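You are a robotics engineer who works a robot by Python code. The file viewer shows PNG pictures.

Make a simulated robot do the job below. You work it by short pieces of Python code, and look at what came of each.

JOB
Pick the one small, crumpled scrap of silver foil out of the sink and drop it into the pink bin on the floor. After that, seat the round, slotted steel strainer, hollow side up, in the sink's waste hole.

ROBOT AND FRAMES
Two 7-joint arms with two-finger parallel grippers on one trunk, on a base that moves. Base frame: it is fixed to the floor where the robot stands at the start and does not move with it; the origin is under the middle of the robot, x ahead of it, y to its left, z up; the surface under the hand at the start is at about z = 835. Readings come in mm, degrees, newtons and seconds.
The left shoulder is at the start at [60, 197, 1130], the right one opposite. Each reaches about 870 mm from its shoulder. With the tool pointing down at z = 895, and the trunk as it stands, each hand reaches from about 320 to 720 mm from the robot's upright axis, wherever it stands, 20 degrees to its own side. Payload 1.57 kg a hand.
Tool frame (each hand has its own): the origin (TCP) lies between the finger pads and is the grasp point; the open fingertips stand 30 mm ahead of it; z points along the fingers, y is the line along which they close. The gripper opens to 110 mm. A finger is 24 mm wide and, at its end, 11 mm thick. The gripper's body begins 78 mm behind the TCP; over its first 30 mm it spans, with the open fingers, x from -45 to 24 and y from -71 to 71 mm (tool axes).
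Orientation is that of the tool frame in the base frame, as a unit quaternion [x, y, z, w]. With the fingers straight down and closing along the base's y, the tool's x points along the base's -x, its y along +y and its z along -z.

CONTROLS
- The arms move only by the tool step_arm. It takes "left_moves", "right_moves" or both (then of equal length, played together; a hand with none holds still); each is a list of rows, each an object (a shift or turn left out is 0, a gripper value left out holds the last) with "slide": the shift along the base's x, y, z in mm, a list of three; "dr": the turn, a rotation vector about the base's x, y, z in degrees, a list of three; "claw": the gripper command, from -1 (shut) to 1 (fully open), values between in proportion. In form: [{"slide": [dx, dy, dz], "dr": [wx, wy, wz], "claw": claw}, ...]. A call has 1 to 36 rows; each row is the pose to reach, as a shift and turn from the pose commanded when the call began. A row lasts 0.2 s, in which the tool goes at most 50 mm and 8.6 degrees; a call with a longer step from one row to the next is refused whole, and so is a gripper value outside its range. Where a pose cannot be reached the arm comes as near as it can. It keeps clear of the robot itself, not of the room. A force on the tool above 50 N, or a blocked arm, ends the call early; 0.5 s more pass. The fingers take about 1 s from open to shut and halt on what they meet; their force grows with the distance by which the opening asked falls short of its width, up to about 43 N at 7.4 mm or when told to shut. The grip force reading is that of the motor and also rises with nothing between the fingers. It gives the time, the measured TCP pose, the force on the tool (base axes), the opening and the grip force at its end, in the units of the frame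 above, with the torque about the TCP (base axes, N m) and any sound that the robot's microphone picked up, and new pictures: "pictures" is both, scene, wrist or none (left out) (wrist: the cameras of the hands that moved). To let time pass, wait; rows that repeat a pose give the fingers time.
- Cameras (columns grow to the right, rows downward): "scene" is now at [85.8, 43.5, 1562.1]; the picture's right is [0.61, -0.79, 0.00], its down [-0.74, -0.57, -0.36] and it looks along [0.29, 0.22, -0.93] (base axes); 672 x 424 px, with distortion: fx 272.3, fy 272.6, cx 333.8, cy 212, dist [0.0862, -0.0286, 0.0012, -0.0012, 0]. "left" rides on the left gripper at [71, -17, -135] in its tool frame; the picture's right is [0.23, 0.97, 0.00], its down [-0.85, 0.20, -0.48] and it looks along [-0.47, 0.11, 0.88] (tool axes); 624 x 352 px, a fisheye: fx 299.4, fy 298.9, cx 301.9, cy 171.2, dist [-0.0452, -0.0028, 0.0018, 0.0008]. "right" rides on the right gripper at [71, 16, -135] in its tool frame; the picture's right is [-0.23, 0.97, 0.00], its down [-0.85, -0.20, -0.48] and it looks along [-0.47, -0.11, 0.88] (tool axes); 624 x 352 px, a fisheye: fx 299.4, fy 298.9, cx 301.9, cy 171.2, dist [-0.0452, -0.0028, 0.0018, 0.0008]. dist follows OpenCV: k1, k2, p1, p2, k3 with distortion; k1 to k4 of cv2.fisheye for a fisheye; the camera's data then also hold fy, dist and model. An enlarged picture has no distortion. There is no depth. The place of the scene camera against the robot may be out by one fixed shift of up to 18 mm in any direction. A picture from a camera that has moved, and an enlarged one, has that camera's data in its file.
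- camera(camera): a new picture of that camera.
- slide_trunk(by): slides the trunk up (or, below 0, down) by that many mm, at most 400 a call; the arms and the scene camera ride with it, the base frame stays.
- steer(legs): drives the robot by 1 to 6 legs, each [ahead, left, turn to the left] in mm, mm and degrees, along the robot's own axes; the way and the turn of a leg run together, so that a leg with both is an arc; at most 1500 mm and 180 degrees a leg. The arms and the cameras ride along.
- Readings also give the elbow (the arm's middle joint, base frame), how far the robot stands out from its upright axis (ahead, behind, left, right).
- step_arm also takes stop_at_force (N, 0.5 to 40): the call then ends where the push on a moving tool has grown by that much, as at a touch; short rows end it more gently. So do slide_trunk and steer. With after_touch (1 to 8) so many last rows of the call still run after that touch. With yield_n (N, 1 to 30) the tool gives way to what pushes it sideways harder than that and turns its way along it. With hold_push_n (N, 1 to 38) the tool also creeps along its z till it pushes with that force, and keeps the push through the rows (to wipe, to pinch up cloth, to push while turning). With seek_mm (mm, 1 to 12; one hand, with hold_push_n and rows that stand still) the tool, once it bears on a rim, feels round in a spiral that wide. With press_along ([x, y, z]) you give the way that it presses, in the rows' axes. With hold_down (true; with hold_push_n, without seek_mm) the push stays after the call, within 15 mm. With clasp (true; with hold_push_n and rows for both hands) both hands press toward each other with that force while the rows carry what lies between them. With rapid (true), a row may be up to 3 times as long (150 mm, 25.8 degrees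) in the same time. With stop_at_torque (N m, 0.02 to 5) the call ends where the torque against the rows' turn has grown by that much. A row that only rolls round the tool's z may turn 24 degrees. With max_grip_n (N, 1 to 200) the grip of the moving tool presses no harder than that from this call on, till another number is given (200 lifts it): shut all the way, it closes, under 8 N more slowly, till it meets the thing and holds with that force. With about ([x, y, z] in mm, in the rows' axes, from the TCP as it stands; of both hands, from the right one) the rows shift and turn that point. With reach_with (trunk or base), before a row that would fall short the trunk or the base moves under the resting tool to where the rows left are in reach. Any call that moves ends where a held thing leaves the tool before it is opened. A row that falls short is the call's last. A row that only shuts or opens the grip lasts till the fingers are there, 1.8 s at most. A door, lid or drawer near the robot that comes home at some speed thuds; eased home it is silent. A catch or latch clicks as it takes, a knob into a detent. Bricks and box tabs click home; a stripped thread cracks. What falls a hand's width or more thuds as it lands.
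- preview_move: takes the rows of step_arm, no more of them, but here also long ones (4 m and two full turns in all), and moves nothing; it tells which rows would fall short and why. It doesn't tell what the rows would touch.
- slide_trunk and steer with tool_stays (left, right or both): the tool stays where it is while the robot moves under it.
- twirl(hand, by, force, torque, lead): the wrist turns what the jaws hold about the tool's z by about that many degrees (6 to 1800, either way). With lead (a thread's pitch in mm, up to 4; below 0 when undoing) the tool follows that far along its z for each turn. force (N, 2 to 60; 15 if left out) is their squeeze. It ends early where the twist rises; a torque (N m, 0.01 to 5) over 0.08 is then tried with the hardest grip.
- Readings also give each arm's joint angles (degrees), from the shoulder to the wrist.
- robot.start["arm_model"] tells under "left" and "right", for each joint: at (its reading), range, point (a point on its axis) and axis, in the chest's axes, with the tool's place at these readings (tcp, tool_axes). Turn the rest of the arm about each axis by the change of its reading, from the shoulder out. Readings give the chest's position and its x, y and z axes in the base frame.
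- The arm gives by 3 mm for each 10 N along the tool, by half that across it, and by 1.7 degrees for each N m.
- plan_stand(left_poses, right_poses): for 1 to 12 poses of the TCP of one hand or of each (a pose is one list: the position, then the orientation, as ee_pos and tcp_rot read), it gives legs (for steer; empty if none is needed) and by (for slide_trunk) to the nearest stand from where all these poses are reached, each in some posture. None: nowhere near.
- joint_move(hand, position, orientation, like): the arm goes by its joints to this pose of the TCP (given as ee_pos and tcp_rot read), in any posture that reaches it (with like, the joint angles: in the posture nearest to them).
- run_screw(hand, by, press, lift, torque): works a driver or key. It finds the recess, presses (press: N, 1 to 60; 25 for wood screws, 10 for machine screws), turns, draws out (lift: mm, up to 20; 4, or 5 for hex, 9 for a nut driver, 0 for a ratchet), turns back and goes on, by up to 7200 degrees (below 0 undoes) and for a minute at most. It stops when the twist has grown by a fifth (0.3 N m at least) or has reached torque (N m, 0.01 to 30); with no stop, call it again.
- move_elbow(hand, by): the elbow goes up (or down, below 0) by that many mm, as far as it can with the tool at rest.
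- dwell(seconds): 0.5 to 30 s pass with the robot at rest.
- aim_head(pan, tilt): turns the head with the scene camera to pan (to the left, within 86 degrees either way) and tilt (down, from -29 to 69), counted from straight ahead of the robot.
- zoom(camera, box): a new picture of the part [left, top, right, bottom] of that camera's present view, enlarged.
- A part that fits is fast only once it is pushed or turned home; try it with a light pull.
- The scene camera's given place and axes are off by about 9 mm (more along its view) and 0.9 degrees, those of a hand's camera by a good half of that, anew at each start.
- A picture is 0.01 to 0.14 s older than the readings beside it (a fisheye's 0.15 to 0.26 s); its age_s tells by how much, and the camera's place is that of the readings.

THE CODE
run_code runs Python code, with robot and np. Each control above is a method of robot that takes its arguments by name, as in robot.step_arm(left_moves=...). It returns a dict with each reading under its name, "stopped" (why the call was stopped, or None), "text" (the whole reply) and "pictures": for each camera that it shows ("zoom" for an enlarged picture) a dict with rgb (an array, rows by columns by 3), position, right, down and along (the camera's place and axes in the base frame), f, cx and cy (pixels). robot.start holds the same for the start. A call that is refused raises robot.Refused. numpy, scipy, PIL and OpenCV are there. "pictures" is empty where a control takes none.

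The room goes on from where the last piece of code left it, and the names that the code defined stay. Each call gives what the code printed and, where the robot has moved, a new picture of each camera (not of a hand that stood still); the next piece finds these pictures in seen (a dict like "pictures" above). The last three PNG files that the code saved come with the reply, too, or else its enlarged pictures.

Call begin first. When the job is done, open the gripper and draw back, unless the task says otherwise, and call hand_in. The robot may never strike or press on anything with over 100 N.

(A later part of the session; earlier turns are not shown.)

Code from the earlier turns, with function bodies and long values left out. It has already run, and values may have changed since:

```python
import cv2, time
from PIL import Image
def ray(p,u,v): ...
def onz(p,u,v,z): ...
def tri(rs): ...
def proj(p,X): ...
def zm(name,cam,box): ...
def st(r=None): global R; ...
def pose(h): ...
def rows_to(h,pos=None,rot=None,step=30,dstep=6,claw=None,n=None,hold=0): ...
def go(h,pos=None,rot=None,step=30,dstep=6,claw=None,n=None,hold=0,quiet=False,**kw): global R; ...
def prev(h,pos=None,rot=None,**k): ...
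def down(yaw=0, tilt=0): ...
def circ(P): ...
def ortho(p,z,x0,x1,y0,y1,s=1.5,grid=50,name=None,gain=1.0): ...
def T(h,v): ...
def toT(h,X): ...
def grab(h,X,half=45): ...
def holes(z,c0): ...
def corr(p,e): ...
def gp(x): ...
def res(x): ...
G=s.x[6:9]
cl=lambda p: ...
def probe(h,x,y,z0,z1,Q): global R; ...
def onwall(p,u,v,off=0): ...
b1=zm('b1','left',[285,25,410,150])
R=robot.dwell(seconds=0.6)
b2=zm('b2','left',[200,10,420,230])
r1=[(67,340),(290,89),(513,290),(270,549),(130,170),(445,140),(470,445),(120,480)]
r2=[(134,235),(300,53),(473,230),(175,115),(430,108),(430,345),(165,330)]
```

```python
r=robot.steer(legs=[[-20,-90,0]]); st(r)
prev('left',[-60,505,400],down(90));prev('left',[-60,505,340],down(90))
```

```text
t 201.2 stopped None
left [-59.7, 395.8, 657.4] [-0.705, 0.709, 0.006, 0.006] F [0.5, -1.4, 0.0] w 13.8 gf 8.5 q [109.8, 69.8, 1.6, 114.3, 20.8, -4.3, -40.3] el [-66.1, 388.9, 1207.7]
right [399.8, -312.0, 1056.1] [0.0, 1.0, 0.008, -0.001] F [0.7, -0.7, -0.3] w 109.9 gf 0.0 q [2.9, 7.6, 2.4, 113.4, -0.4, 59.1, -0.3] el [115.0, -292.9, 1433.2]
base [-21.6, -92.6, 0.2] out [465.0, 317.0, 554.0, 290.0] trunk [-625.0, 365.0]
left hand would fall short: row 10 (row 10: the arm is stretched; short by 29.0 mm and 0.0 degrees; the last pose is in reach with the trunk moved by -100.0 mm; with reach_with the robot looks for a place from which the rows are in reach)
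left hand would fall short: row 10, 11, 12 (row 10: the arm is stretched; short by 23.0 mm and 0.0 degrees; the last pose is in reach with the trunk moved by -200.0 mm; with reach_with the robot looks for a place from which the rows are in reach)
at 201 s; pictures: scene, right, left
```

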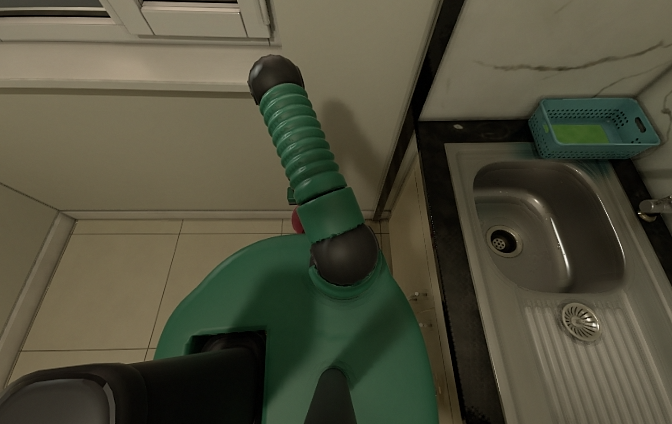

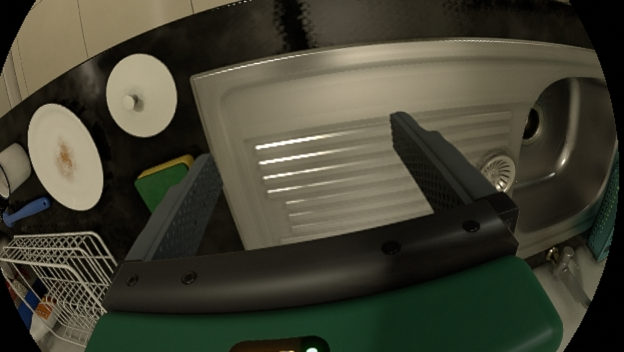

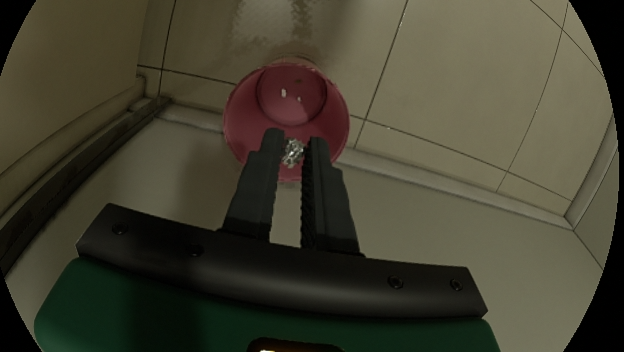

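```python
R=robot.dwell(seconds=1); 
go('right',[400,-300,1190],quiet=True)
r=robot.slide_trunk(by=-190); R=robot.dwell(seconds=0.5); st()
go('left',[-60,512,420],down(90),step=15,hold=1,quiet=True); print(R['stands out'],R['left_elbow'],R['stopped'])
R=robot.dwell(seconds=0.6)
pb=robot.camera(camera='left')['pictures']['left']
st()
im=pb['rgb'].copy()
for t in np.linspace(0,6.28,40):
    u,v=proj(cl(pb),[-60+122*np.cos(t),520.3+122*np.sin(t),262])[0]; cv2.circle(im,(int(u),int(v)),1,(255,255,0),-1)
Image.fromarray(im).save('bin.png')
```

```text
t 207.8 stopped None
left [-59.7, 403.9, 458.8] [-0.705, 0.709, 0.0, -0.001] F [-0.3, 0.0, 0.9] w 13.8 gf 8.4 q [110.2, 69.8, 1.9, 114.5, 23.2, -4.7, -43.1] el [-66.2, 388.6, 1013.4]
right [399.9, -311.6, 999.3] [-0.001, 1.0, 0.0, -0.001] F [0.1, -1.0, -0.7] w 109.9 gf 0.1 q [4.3, 2.7, 1.0, 95.3, -0.1, 82.0, -3.3] el [89.2, -295.4, 1250.0]
base [-20.9, -95.1, -0.1] out [466.0, 313.0, 571.0, 288.0] trunk [-435.0, 555.0]
[466.0, 313.0, 660.0, 288.0] [-8.6, 410.4, 953.8] None
t 211.1 stopped None
left [-59.4, 513.3, 420.1] [0.709, -0.706, -0.002, -0.001] F [0.1, 0.2, 0.7] w 13.8 gf 8.6 q [98.4, 80.8, -6.6, 85.8, 26.7, 14.6, -35.1] el [-8.6, 410.4, 953.8]
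right [400.1, -311.6, 999.0] [-0.001, 1.0, 0.0, -0.001] F [-0.4, 0.8, 0.6] w 109.9 gf 0.1 q [4.3, 2.7, 1.0, 95.4, -0.1, 82.0, -3.4] el [89.2, -295.4, 1250.0]
base [-20.9, -95.1, -0.1] out [466.0, 313.0, 660.0, 288.0] trunk [-435.0, 555.0]
at 211 s; pictures: scene, right, left, bin.png
```

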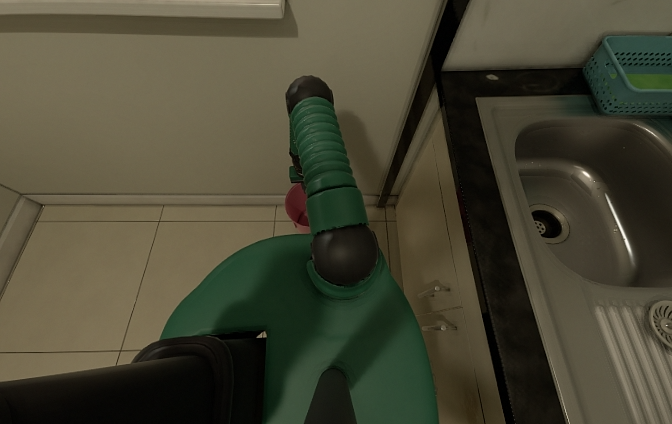

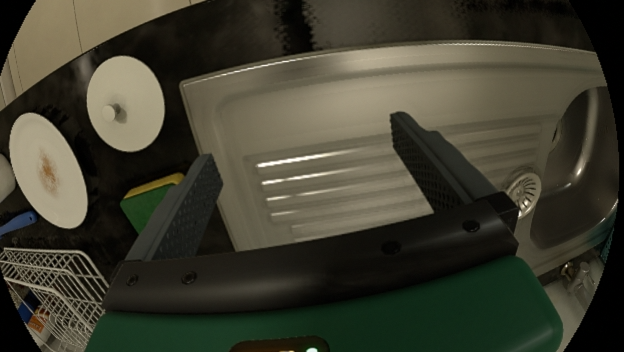

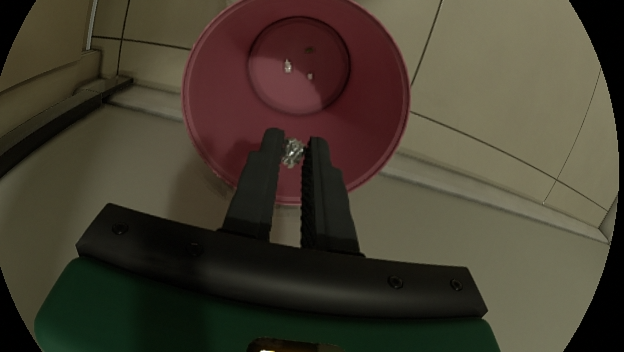

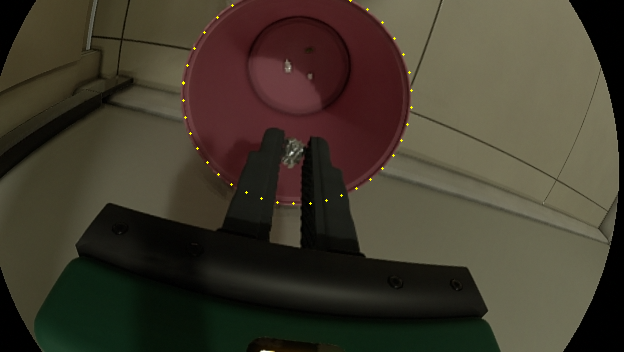

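```python
prev('left',[-60,516,285],down(90))
go('left',[-60,516,285],down(90),step=15,hold=2,quiet=True); print(R['left_ee_pos'],R['stopped'],R['left_grip_width'])
R=robot.dwell(seconds=0.6)
z0,_=grab('left',[-60,520,5],half=65)
r=robot.step_arm(left_moves=[{'claw':c} for c in (-0.72,-0.6,-0.4,-0.2,0,0,0)]); st(r); print(r['text'][-200:])
R=robot.dwell(seconds=1.5)
z1,_=grab('left',[-60,520,5],half=65)
```

```text
every row is in reach
[-59.4, 514.0, 285.7] None 13.8
t 216.4 stopped None
left [-59.8, 514.4, 285.5] [-0.706, 0.708, -0.003, -0.001] F [0.3, -0.3, 1.0] w 54.9 gf 0.0 q [97.8, 109.4, -10.0, 50.4, 26.3, 22.3, -29.3] el [-5.5, 379.2, 804.8]
right [400.6, -310.7, 996.5] [-0.001, 1.0, 0.0, -0.001] F [-0.3, 0.4, 0.7] w 109.9 gf 0.0 q [4.3, 2.8, 0.9, 95.3, -0.1, 82.0, -3.4] el [89.2, -295.4, 1250.0]
base [-20.9, -95.1, -0.1] out [467.0, 313.0, 665.0, 288.0] trunk [-435.0, 555.0]
heard thud
ands out: [467.0, 313.0, 665.0, 288.0]
chest position: [-19.4, -92.5, 940.4]
chest axes: [[1.0, 0.001, -0.0005], [-0.001, 1.0, -0.0018], [0.0005, 0.0018, 1.0]]
head pan, tilt: [85.9, 66.0]
heard: thud
at 218 s; pictures: scene, left, 259_zoom.png, 263_zoom.png
```

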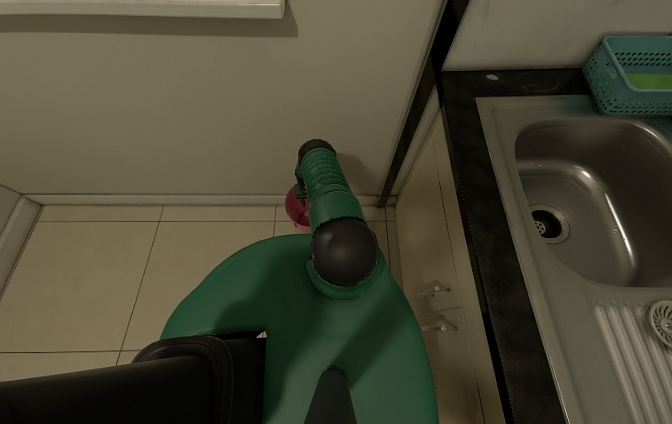

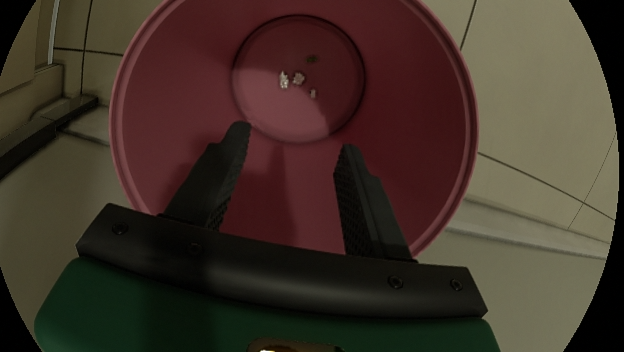

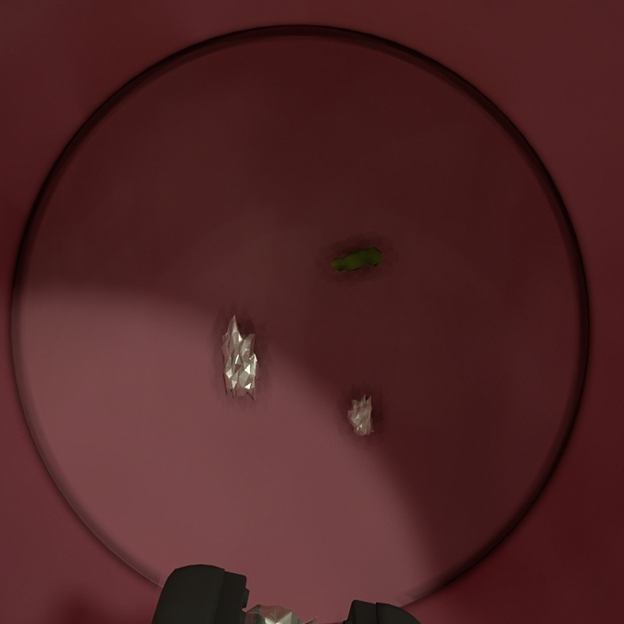

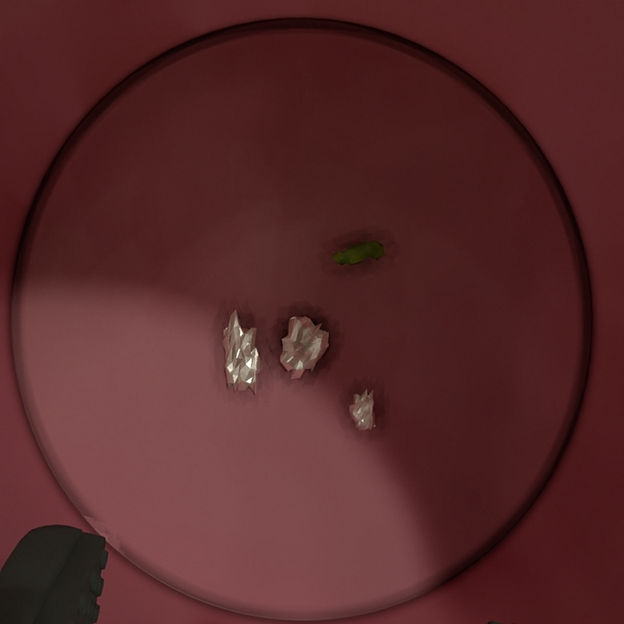

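```python
go('left',[-60,505,400],down(90),step=20,quiet=True)
go('left',[-40,420,480],down(90),step=25,quiet=True); print(R['stopped'],R['stands out'])
r=robot.slide_trunk(by=190); R=robot.dwell(seconds=0.5)
go('left',[60,400,830],down(90),step=25,quiet=True); print(R['stopped'],R['stands out'],R['left_ee_pos'])
go('left',[180,400,960],down(80),step=25,quiet=True); print(R['stopped'],R['stands out'],R['left_ee_pos'])
go('left',[420,300,1000],down(20),step=25,quiet=True); print(R['stopped'],R['stands out'],R['left_ee_pos'])
go('left',[540,130,990],down(0),step=25,claw=1,hold=1)
R=robot.aim_head(pan=10,tilt=56)
```

```text
None [467.0, 313.0, 577.0, 289.0]
None [467.0, 312.0, 545.0, 288.0] [59.6, 400.5, 831.6]
None [467.0, 312.0, 544.0, 288.0] [180.1, 399.3, 958.7]
None [494.0, 312.0, 455.0, 289.0] [420.9, 300.3, 1001.4]
t 235.0 stopped None
left [540.3, 130.3, 988.6] [-0.003, 1.0, 0.0, 0.0] F [0.1, -0.4, 1.2] w 109.9 gf 0.0 q [2.9, 36.5, 0.1, 83.8, -0.3, 59.6, -2.4] el [250.7, 116.8, 1358.6]
right [401.8, -312.9, 1186.6] [-0.001, 1.0, 0.0, -0.001] F [0.4, 0.0, 0.1] w 109.9 gf 0.1 q [4.6, 2.5, 1.4, 95.3, -0.1, 82.2, -3.3] el [85.4, -295.1, 1437.7]
base [-20.9, -95.1, -0.1] out [605.0, 312.0, 294.0, 289.0] trunk [-625.0, 365.0]
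at 237 s; pictures: scene, right, left
```

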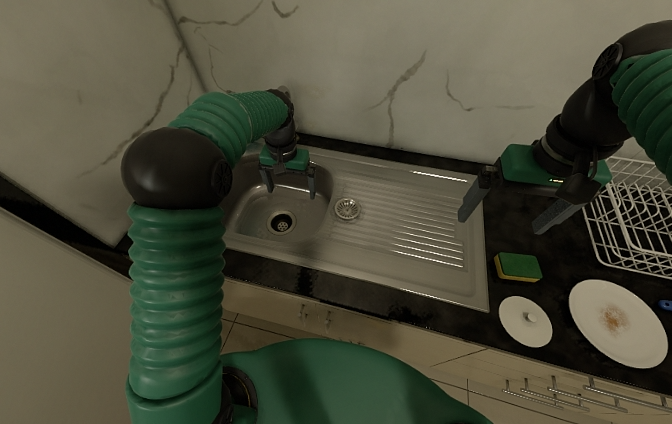

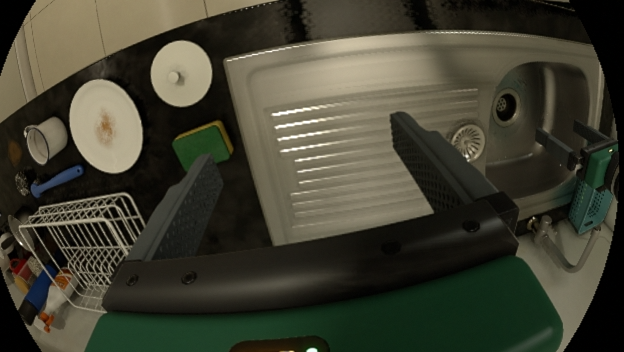

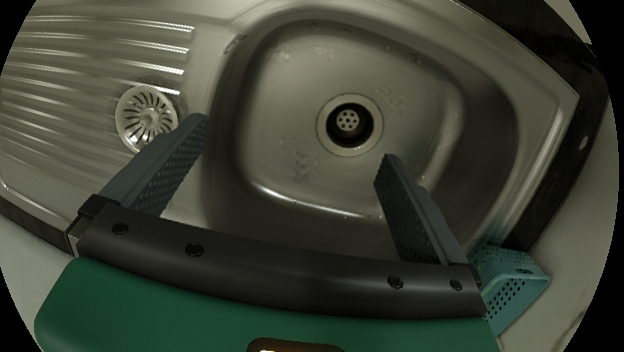

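```python
SC=np.array([597,-30,850.])
SV=[]
def look(P,Q,X,half,h='left',**k):
    global R
    go(h,P,Q,hold=1,quiet=True,**k)
    if R['stopped']: print('STOP',R['stopped'])
    R=robot.dwell(seconds=0.8)
    z,pic=grab(h,X,half=half); return z
SV.append(look([597,-30,930],down(0),SC,70))
SV.append(look([597,-30,930],down(-90),SC,70))
SV.append(look([597,-30,930],down(90),SC,70))
go('left',[597,-30,930],down(0),quiet=True)
prev('left',[530,-30,900],down(0,40))
SV.append(look([530,-30,900],down(0,40),SC,70))
st()
ims=[cv2.resize(v['rgb'],(624,624)) for v in SV]
Image.fromarray(np.vstack([np.hstack(ims[:2]),np.hstack(ims[2:])])).save('str.png')
print([v['rgb'].shape for v in SV])
```

```text
left hand would fall short: row 1, 2, 3, 4, 5, 6, 7, 8, 9, 10, 11, 12, 13, 14, 15, 16, 17, 18, 19, 20, 21, 22, 23, 24, 25 (row 1: joint 7 at its end (1 is at the shoulder); short by 3.0 mm and 6.0 degrees; another posture of the arm reaches the last pose; with reach_with the robot looks for a place from which the rows are in reach)
t 252.0 stopped None
left [595.6, -25.1, 930.6] [0.952, -0.307, -0.001, -0.002] F [0.1, 0.4, 0.6] w 109.9 gf 0.0 q [16.9, 88.3, 95.4, 60.7, -91.4, 95.7, -172.0] el [347.5, 160.6, 1147.1]
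right [402.6, -311.4, 1187.8] [-0.001, 1.0, 0.0, -0.001] F [-0.3, -0.1, -0.3] w 109.9 gf 0.0 q [3.0, 2.4, -0.3, 96.0, 0.0, 81.5, -3.3] el [84.4, -295.2, 1443.0]
base [-20.9, -95.1, -0.1] out [707.0, 312.0, 324.0, 289.0] trunk [-625.0, 365.0]
[(624, 624, 3), (624, 624, 3), (624, 624, 3), (624, 624, 3)]
at 252 s; pictures: scene, left, str.png
```

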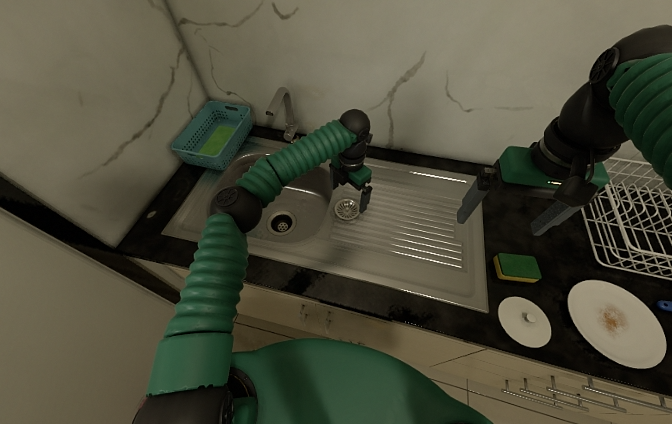

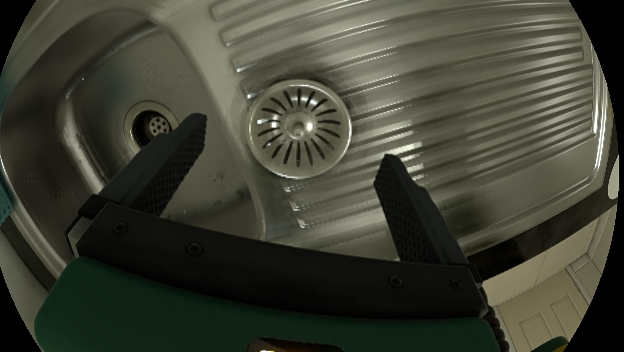

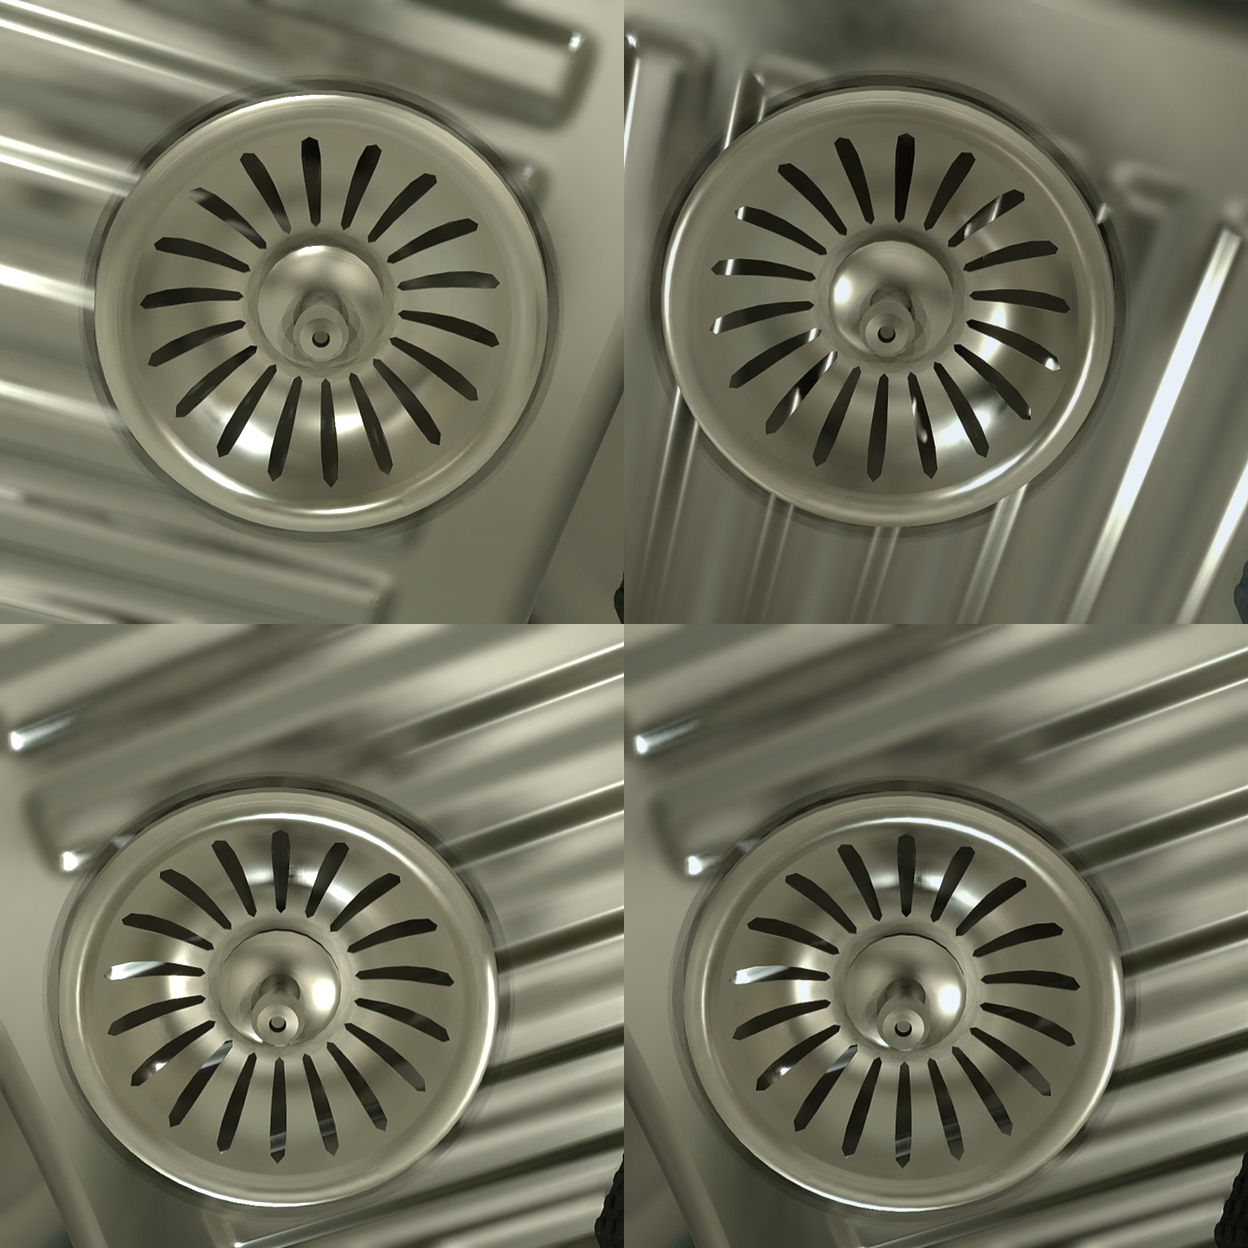

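```python
for y in (-150,-80,0):
    go('left',[590,-25,945],down(y),hold=1,quiet=True); print(R['left_ee_pos'],R['left_tcp_rot'],R['left_joint angles'],R['stopped'])
c=[cl(v) for v in SV]
print('knob top',tri([ray(c[0],321,338),ray(c[1],886-624,334),ray(c[2],278,1023-624),ray(c[3],903-624,1028-624)]))
rim=[[(95,300),(318,94),(548,300),(320,531),(160,160),(480,155),(485,465),(160,465)],
     [(39,300),(265,90),(490,300),(265,527),(105,153),(425,153),(425,465),(105,462)],
     [(60,376),(280,167),(497,376),(280,582)]]
for z in (842,846,850,854,858):
    print(z,[circ([onz(c[i],*q,z) for q in rim[i]]) for i in range(3)])
```

```text
[589.1, -25.8, 945.5] [0.966, 0.259, -0.001, -0.002] [17.9, 87.6, 97.2, 62.9, -91.3, 97.7, -105.0] None
[591.0, -25.0, 944.2] [0.642, 0.767, 0.002, -0.002] [17.9, 86.3, 95.6, 62.7, -89.6, 96.7, -35.1] None
[589.2, -25.7, 945.6] [0.002, 1.0, 0.004, 0.001] [18.1, 86.3, 95.8, 63.2, -89.8, 96.9, 45.0] None
knob top (array([591.07, -25.79, 856.44]), [0.21963417611687128, 0.10089357529987619, 0.6056145536083697, 0.47090522309162725])
842 [(array([594.76, -24.59]), np.float64(43.1), 0.09), (array([591.64, -29.44]), np.float64(43.0), 0.27), (array([587.63, -24.29]), np.float64(42.6), 0.13)]
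846 [(array([593.45, -24.9 ]), np.float64(42.3), 0.09), (array([591.53, -28.07]), np.float64(42.2), 0.27), (array([589.03, -24.98]), np.float64(41.9), 0.13)]
850 [(array([592.14, -25.21]), np.float64(41.6), 0.09), (array([591.43, -26.7 ]), np.float64(41.5), 0.26), (array([590.42, -25.68]), np.float64(41.1), 0.13)]
854 [(array([590.84, -25.52]), np.float64(40.8), 0.09), (array([591.32, -25.33]), np.float64(40.7), 0.26), (array([591.82, -26.37]), np.float64(40.3), 0.12)]
858 [(array([589.53, -25.84]), np.float64(40.0), 0.08), (array([591.21, -23.97]), np.float64(39.9), 0.25), (array([593.21, -27.07]), np.float64(39.6), 0.12)]
at 261 s; pictures: scene, left
```

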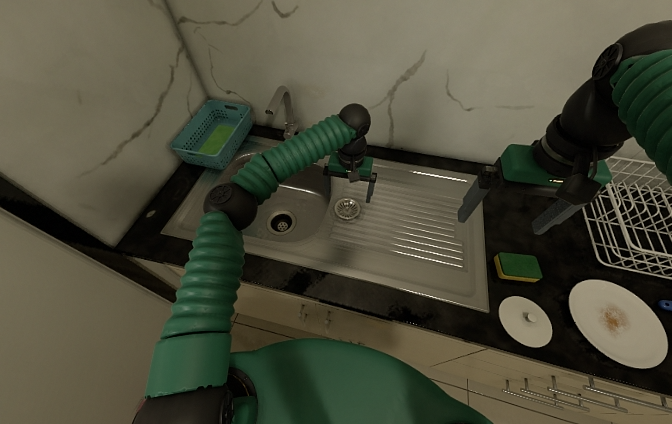

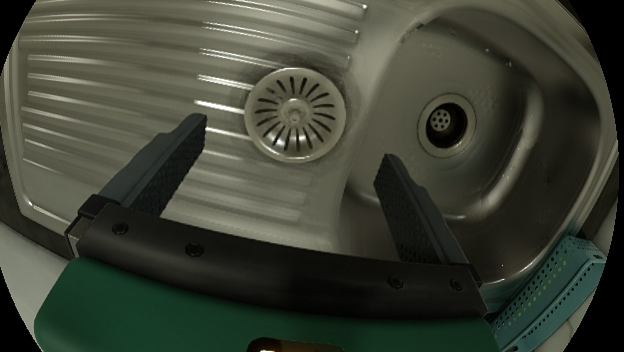

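```python
r=robot.move_elbow(hand='left',by=200); st(r)
SC=np.array([591.2,-25.7,848.])
prev('left',[520,-26,895],down(0,40))
```

```text
t 262.9 stopped None
left [590.0, -26.5, 945.7] [0.004, 1.0, 0.002, 0.002] F [0.6, 1.1, -0.4] w 109.9 gf 0.1 q [-3.2, 53.8, 19.7, 63.2, -17.8, 65.5, 22.2] el [308.6, 77.1, 1289.0]
right [402.2, -314.4, 1187.6] [-0.001, 1.0, 0.001, -0.001] F [1.1, 0.1, -0.9] w 109.9 gf 0.1 q [3.7, 2.4, 0.4, 95.5, -0.1, 82.1, -3.3] el [88.9, -296.3, 1436.6]
base [-20.9, -95.1, -0.1] out [658.0, 312.0, 278.0, 290.0] trunk [-625.0, 365.0]
every row is in reach
at 263 s; pictures: scene
```

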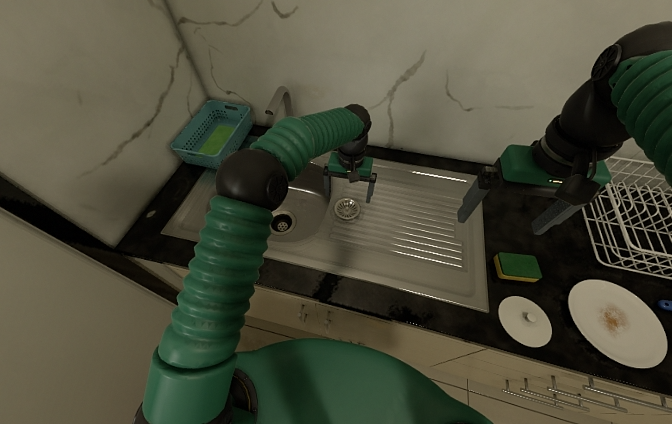

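```python
z=look([530,-26,900],down(0,38),SC,65,step=15); SV.append(z); st()
```

```text
t 266.4 stopped None
left [529.9, -25.5, 900.1] [0.0, 0.946, 0.0, 0.324] F [-0.4, -0.2, -0.1] w 109.9 gf 0.1 q [-0.4, 37.5, 23.3, 121.6, -122.8, 27.5, 132.6] el [253.6, 86.0, 1354.6]
right [402.9, -312.0, 1187.0] [-0.001, 1.0, 0.001, -0.001] F [0.5, 0.5, 0.0] w 109.9 gf 0.0 q [3.7, 2.5, 0.4, 95.1, -0.1, 82.4, -3.3] el [88.7, -293.0, 1438.8]
base [-20.9, -95.1, -0.1] out [578.0, 312.0, 278.0, 290.0] trunk [-625.0, 365.0]
at 266 s; pictures: scene, left, 304_zoom.png
```

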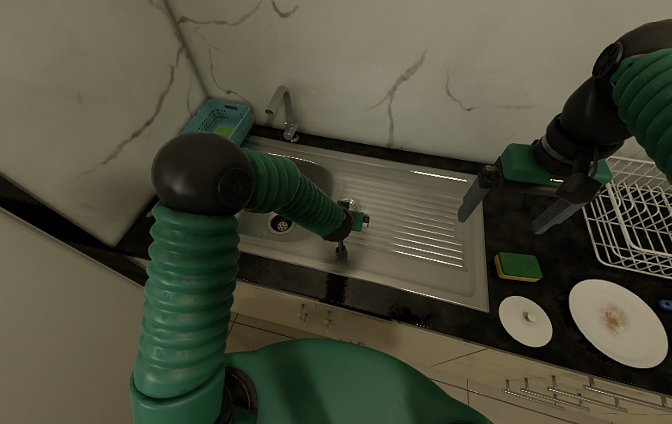

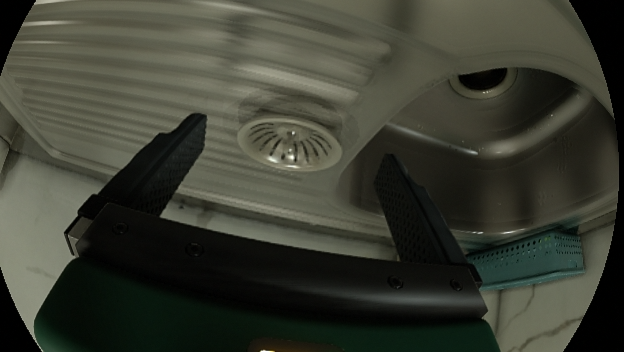

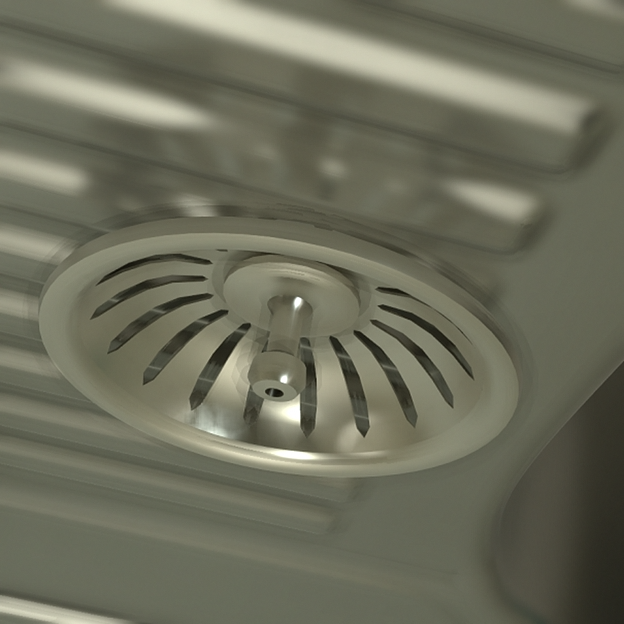

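```python
c4=cl(SV[4])
print('knob top',tri([ray(c[0],321,338),ray(c[1],886-624,334),ray(c[2],278,1023-624),ray(c4,274,392)]))
def onaxis(p,u,v,cx=591.1,cy=-25.7):
    X,e=tri([ray(p,u,v),(np.array([cx,cy,0.]),np.array([0,0,1.]))]); return X[2],e[0]
print('ball centre',onaxis(c4,277,372),'stem base',onaxis(c4,291,305),'disc',onaxis(c4,292,298), 'mm/px',np.linalg.norm(c4['position']-SC)/c4['f'])
print('slot outer',tri([ray(c[0],331,487),ray(c4,307,436)]),tri([ray(c[0],273,480),ray(c4,248,425)]),'slot inner',tri([ray(c[0],325,380),ray(c4,305,337)]))
for z in (850,852,854): print(z,circ([onz(c4,*q,z) for q in [(40,315),(519,400),(340,477),(150,425),(450,459)]]))
go('left',[570,-26,930],down(0,15),step=15,quiet=True)
go('left',[591.2,-25.7,915],down(0),step=15,claw=-0.56,hold=3)
R=robot.dwell(seconds=0.7)
z,_=grab('left',SC,half=70); print(proj(cl(z),[591.1,-25.7,856.5]))
```

```text
knob top (array([591.29, -26.04, 856.95]), [0.4729529373882518, 0.547568684461808, 0.4751637168263246, 0.6918196025348226])
ball centre (np.float64(853.6628671071039), 0.5114778525419312) stem base (np.float64(840.2553513437261), 0.3871428604252735) disc (np.float64(838.8355242469473), 0.4133284020989755) mm/px 0.17228909762566122
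slot outer (array([623.01, -16.56, 849.1 ]), [0.47114792331668814, 0.47114792331665556]) (array([624.26, -28.05, 848.82]), [0.5047403444293498, 0.5047403444293371]) slot inner (array([605.73, -21.7 , 837.61]), [0.340327767850012, 0.34032776784999713])
850 (array([597.23, -25.5 ]), np.float64(41.7), 1.09)
852 (array([593.46, -25.72]), np.float64(41.0), 1.07)
854 (array([589.69, -25.94]), np.float64(40.2), 1.05)
t 269.6 stopped None
left [592.7, -26.4, 915.1] [0.0, 1.0, -0.003, 0.003] F [0.2, 1.0, 0.3] w 83.0 gf 0.1 q [6.7, 61.1, 39.9, 64.0, -37.6, 66.3, 31.9] el [324.7, 112.6, 1258.5]
right [401.7, -311.0, 1187.0] [-0.001, 1.0, 0.001, -0.001] F [-0.2, -0.2, 0.1] w 109.9 gf 0.0 q [3.7, 2.4, 0.4, 95.2, -0.1, 82.4, -3.3] el [87.8, -292.5, 1439.1]
base [-20.8, -95.1, -0.1] out [661.0, 312.0, 283.0, 290.0] trunk [-625.0, 365.0]
[[286.34 367.9 ]]
at 271 s; pictures: scene, left, 310_zoom.png
```

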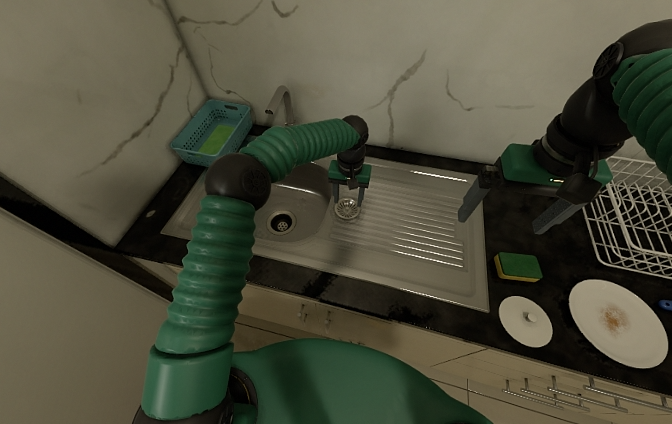

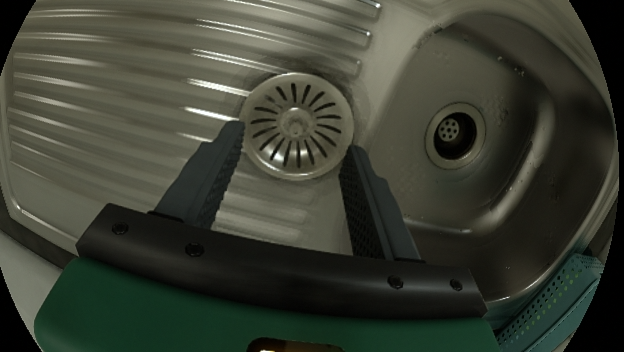

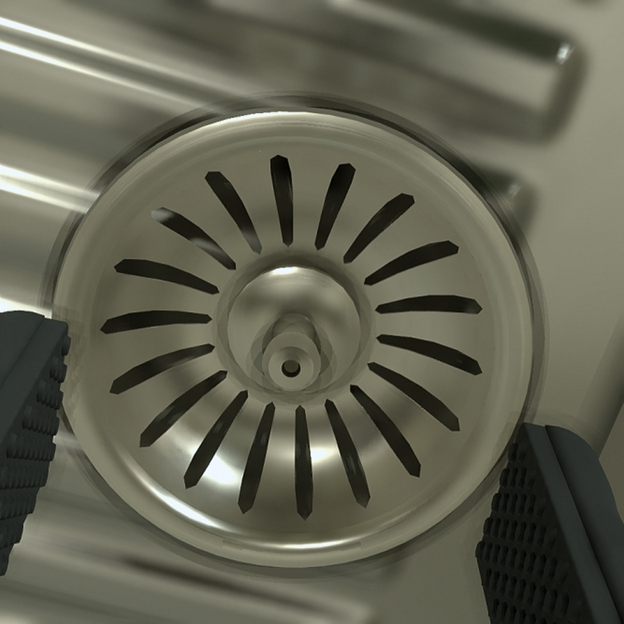

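```python
K=onz(cl(z),291,367,856.8); print(K)
r=robot.step_arm(left_moves=[{'claw':-0.6}]*3,max_grip_n=15); R=robot.dwell(seconds=0.7); print(R['left_grip_width'])
Q=down(0)
go('left',[591.2,-25.6,897],Q,step=5,hold=2,stop_at_force=4,quiet=True); R=robot.dwell(seconds=0.6); print(R['left_ee_pos'],R['left_grip_width'])
z,_=grab('left',SC,half=70); print(proj(cl(z),[591.1,-25.7,856.8]))
```

```text
[590.64 -24.99 856.8 ]
22.8
[591.4, -25.3, 896.8] 23.7
[[284.11 368.48]]
at 278 s; pictures: scene, left, 317_zoom.png
```

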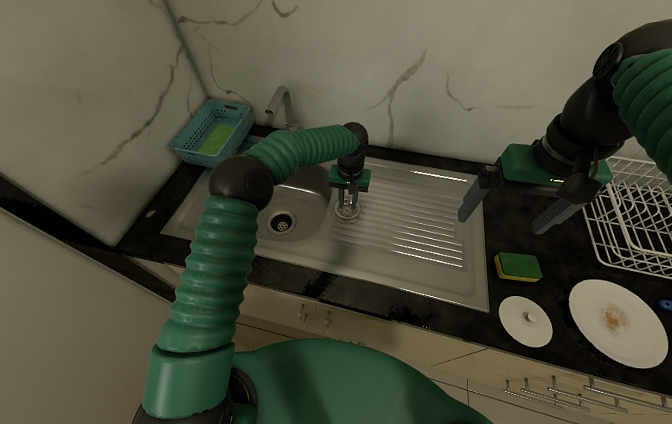

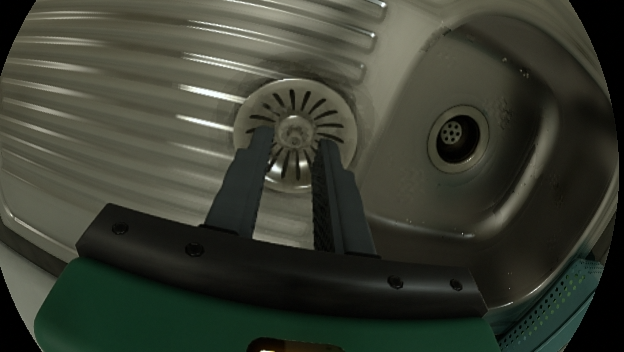

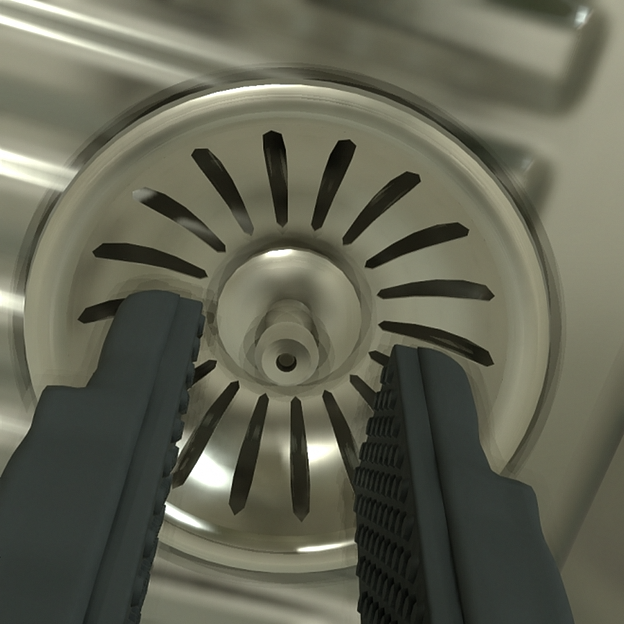

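```python
K=onz(cl(z),286,362,856.8); print(K)
go('left',[K[0],K[1],877.5],Q,step=2,hold=2,stop_at_force=3,quiet=True); print(R['left_ee_pos'],R['stopped'],R.get('left_mean force'))
r=robot.step_arm(left_moves=[{'claw':c} for c in (-0.68,-0.76,-0.84,-1,-1,-1)],max_grip_n=15); st(r)
R=robot.dwell(seconds=0.6); print(R['left_ee_pos'],R['left_mean force'],R['left_grip_width'])
za,_=grab('left',T('left',[0,0,25]),half=75)
if 5<R['left_grip_width']<14:
    r=robot.step_arm(left_moves=[{'slide':[0,0,k]} for k in (2,4,7,11,16,22,30,40,40,40)]); st(r)
    R=robot.dwell(seconds=0.8); print(R['left_mean force'])
    zb,_=grab('left',T('left',[0,0,25]),half=75)
    zr,_=grab('right',T('left',[0,0,25]),half=35)
```

```text
[589.98 -25.65 856.8 ]
[590.0, -26.7, 878.6] None [0.03, 0.17, 0.01]
t 282.3 stopped None
left [590.2, -26.2, 878.6] [-0.001, 1.0, 0.001, 0.0] F [-0.2, 0.0, 0.4] w 8.1 gf 17.8 q [5.6, 64.2, 37.5, 64.3, -38.0, 62.9, 32.6] el [330.1, 109.8, 1239.1]
right [402.1, -310.9, 1186.8] [-0.001, 1.0, 0.001, -0.001] F [-0.3, 0.0, 0.9] w 109.9 gf 0.0 q [3.7, 2.4, 0.4, 95.2, -0.1, 82.4, -3.3] el [87.8, -292.5, 1439.1]
base [-20.9, -95.1, -0.1] out [662.0, 312.0, 278.0, 290.0] trunk [-625.0, 365.0]
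[590.2, -26.3, 878.6] [0.01, 0.06, -0.14] 8.1
t 285.1 stopped None
left [588.2, -25.8, 919.1] [-0.001, 1.0, 0.001, 0.0] F [-0.2, -0.4, 0.1] w 8.1 gf 17.9 q [5.9, 60.3, 38.5, 63.9, -36.0, 66.8, 31.6] el [326.3, 112.3, 1258.5]
right [403.0, -311.9, 1186.7] [-0.001, 1.0, 0.001, -0.001] F [0.1, 0.0, -0.4] w 109.9 gf 0.0 q [3.7, 2.4, 0.4, 95.2, -0.1, 82.4, -3.3] el [87.8, -292.5, 1439.1]
base [-20.9, -95.1, -0.1] out [661.0, 312.0, 279.0, 290.0] trunk [-625.0, 365.0]
[-0.14, 0.05, -0.31]
at 286 s; pictures: scene, left, 323_zoom.png, 327_zoom.png, 329_zoom.png
```

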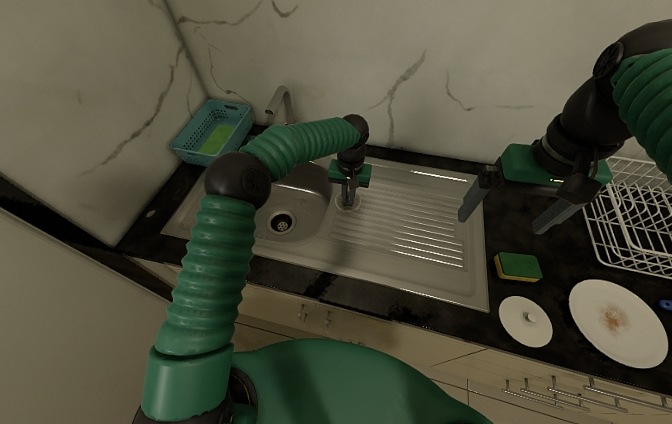

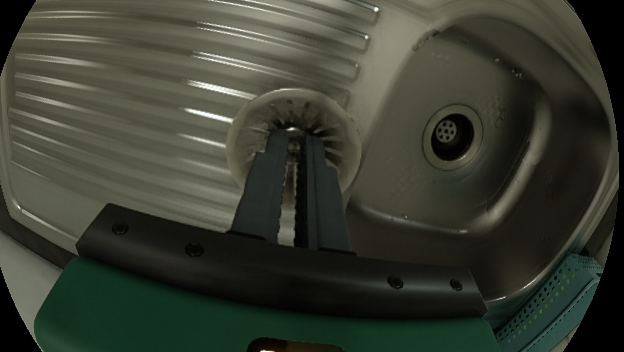

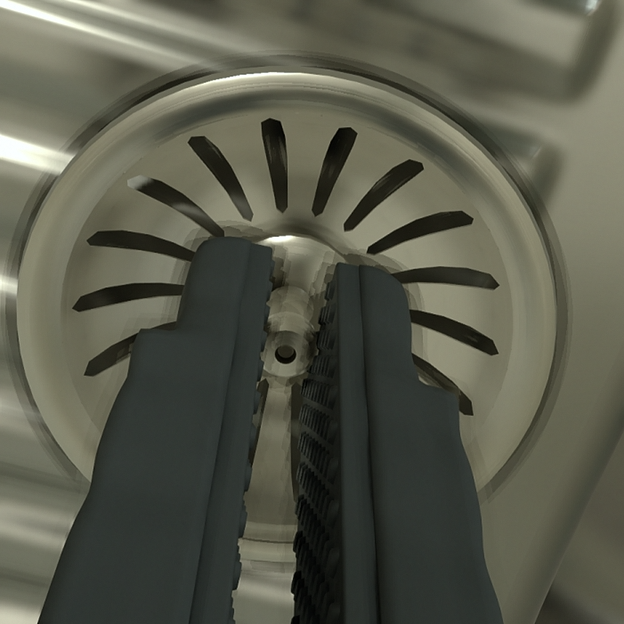

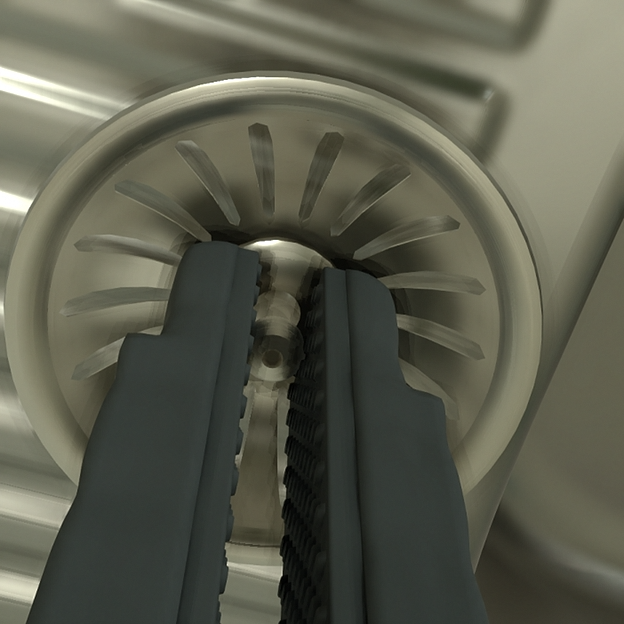

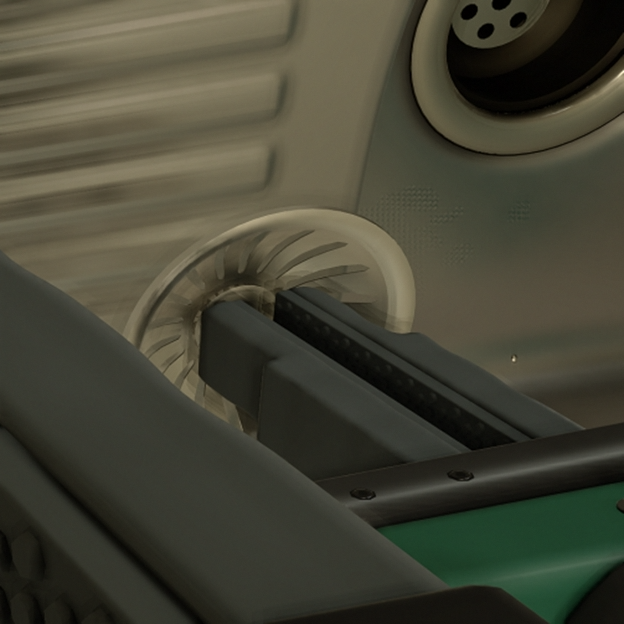

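```python
def rimT(z,pts,tz):
    p,r=pose('left'); out=[]
    for q in pts:
        o,d=ray(cl(z),*q); o=r.inv().apply(o-p); d=r.inv().apply(d); out.append(o+d*(tz-o[2])/d[2])
    return circ(out)
pts=[(4,310),(270,76),(542,320),(85,160),(460,152),(480,480),(70,468),(255,545)]
for tz in (24,25.6,27): print(tz,rimT(zb,pts,tz))
go('left',[600,120,930],Q,step=15,quiet=True); print(R['left_grip_width'],R['stopped'])
go('left',[610,170,930],Q,step=15,quiet=True)
D=[]
D.append(look([610,165,790],Q,G,70,step=15)); 
D.append(look([680,237,780],Q,G,75,step=15)); st()
```

```text
24 (array([ 0.2 , -0.88]), np.float64(39.6), 1.07)
25.6 (array([-0.55, -0.77]), np.float64(40.0), 1.08)
27 (array([-1.21, -0.67]), np.float64(40.3), 1.09)
8.1 None
t 295.8 stopped None
left [649.2, 203.9, 784.5] [-0.001, 1.0, -0.001, -0.001] F [-0.3, 0.0, -1.0] w 8.1 gf 18.2 q [12.7, 95.1, 37.3, 10.7, -38.2, 76.3, -5.9] el [343.9, 151.6, 1078.1]
right [402.0, -312.0, 1187.5] [-0.001, 1.0, 0.0, -0.001] F [-0.1, -0.1, 0.6] w 109.9 gf 0.0 q [3.7, 2.4, 0.4, 95.8, -0.1, 81.8, -3.3] el [90.1, -295.8, 1441.5]
base [-20.9, -95.1, -0.1] out [715.0, 311.0, 354.0, 289.0] trunk [-625.0, 365.0]
at 296 s; pictures: scene, left, 336_zoom.png, 340_zoom.png
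```

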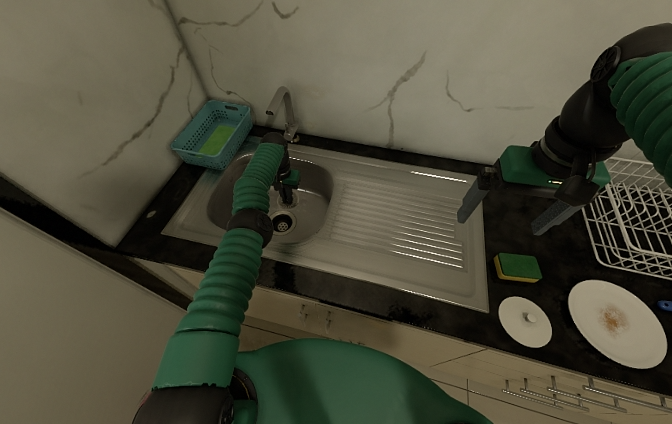

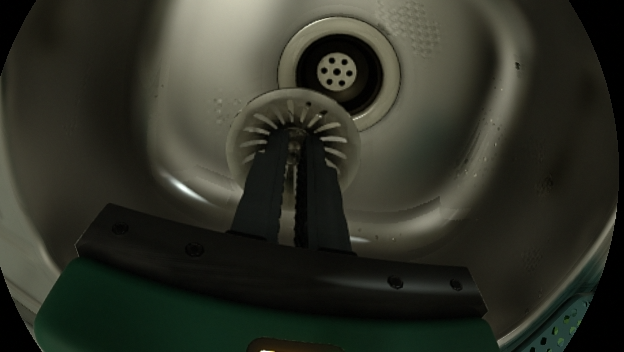

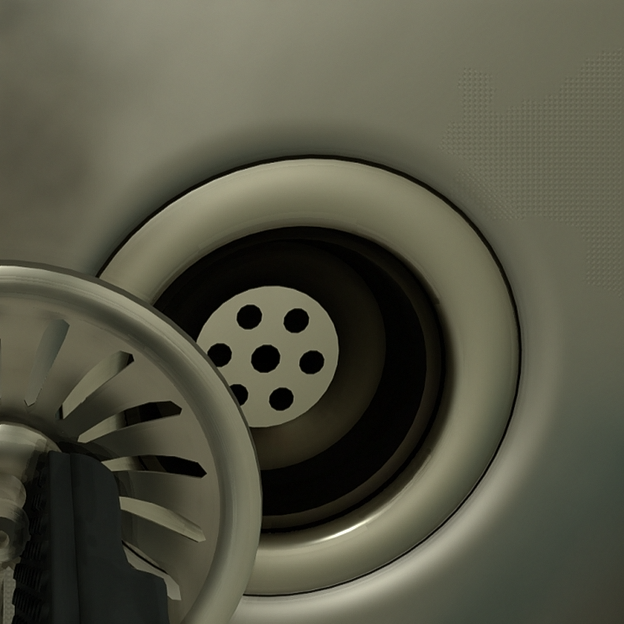

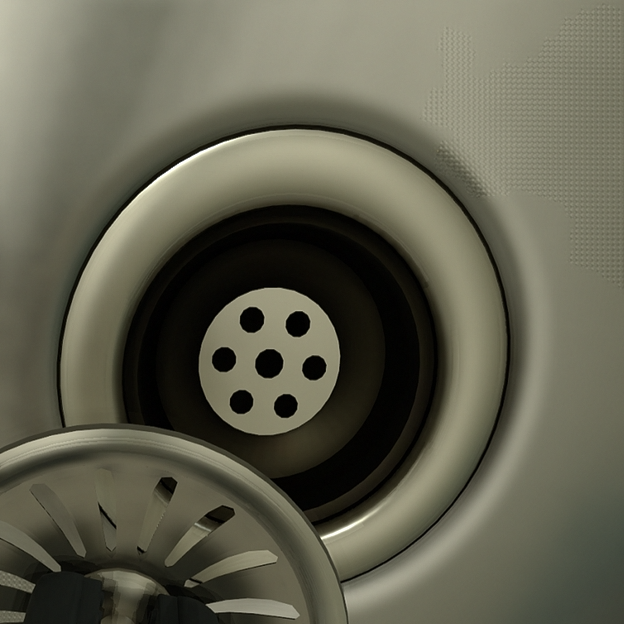

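```python
print(onz(cl(D[0]),265,358,G[2]),onz(cl(D[1]),269,363,G[2]),G)
go('left',[615,200,800],Q,step=10,hold=1,quiet=True); print(R['left_ee_pos'],R['left_joint angles'])
r=robot.slide_trunk(by=-130,tool_stays='left'); R=robot.dwell(seconds=0.6); st()
prev('left',[615.7,237.3,655],Q)
```

```text
[614.51 237.63 612.92] [614.65 236.16 612.92] [615.66 237.33 612.92]
[614.3, 201.2, 801.5] [24.6, 76.0, 34.8, 53.6, -39.7, 59.9, 7.5]
t 300.1 stopped None
left [614.7, 201.0, 801.6] [-0.002, 1.0, 0.0, -0.001] F [-0.3, 1.2, -0.6] w 8.1 gf 18.0 q [26.5, 63.0, 38.8, 55.3, -36.0, 71.6, 6.4] el [312.8, 215.5, 1116.6]
right [402.4, -310.6, 1057.7] [-0.001, 1.0, 0.0, -0.001] F [-0.3, 0.4, -1.0] w 109.9 gf 0.0 q [3.9, 2.5, 0.6, 95.2, -0.1, 82.3, -3.3] el [92.2, -296.7, 1308.6]
base [-20.9, -95.1, -0.1] out [680.0, 311.0, 379.0, 289.0] trunk [-495.0, 495.0]
every row is in reach
at 300 s; pictures: scene, right, left
```

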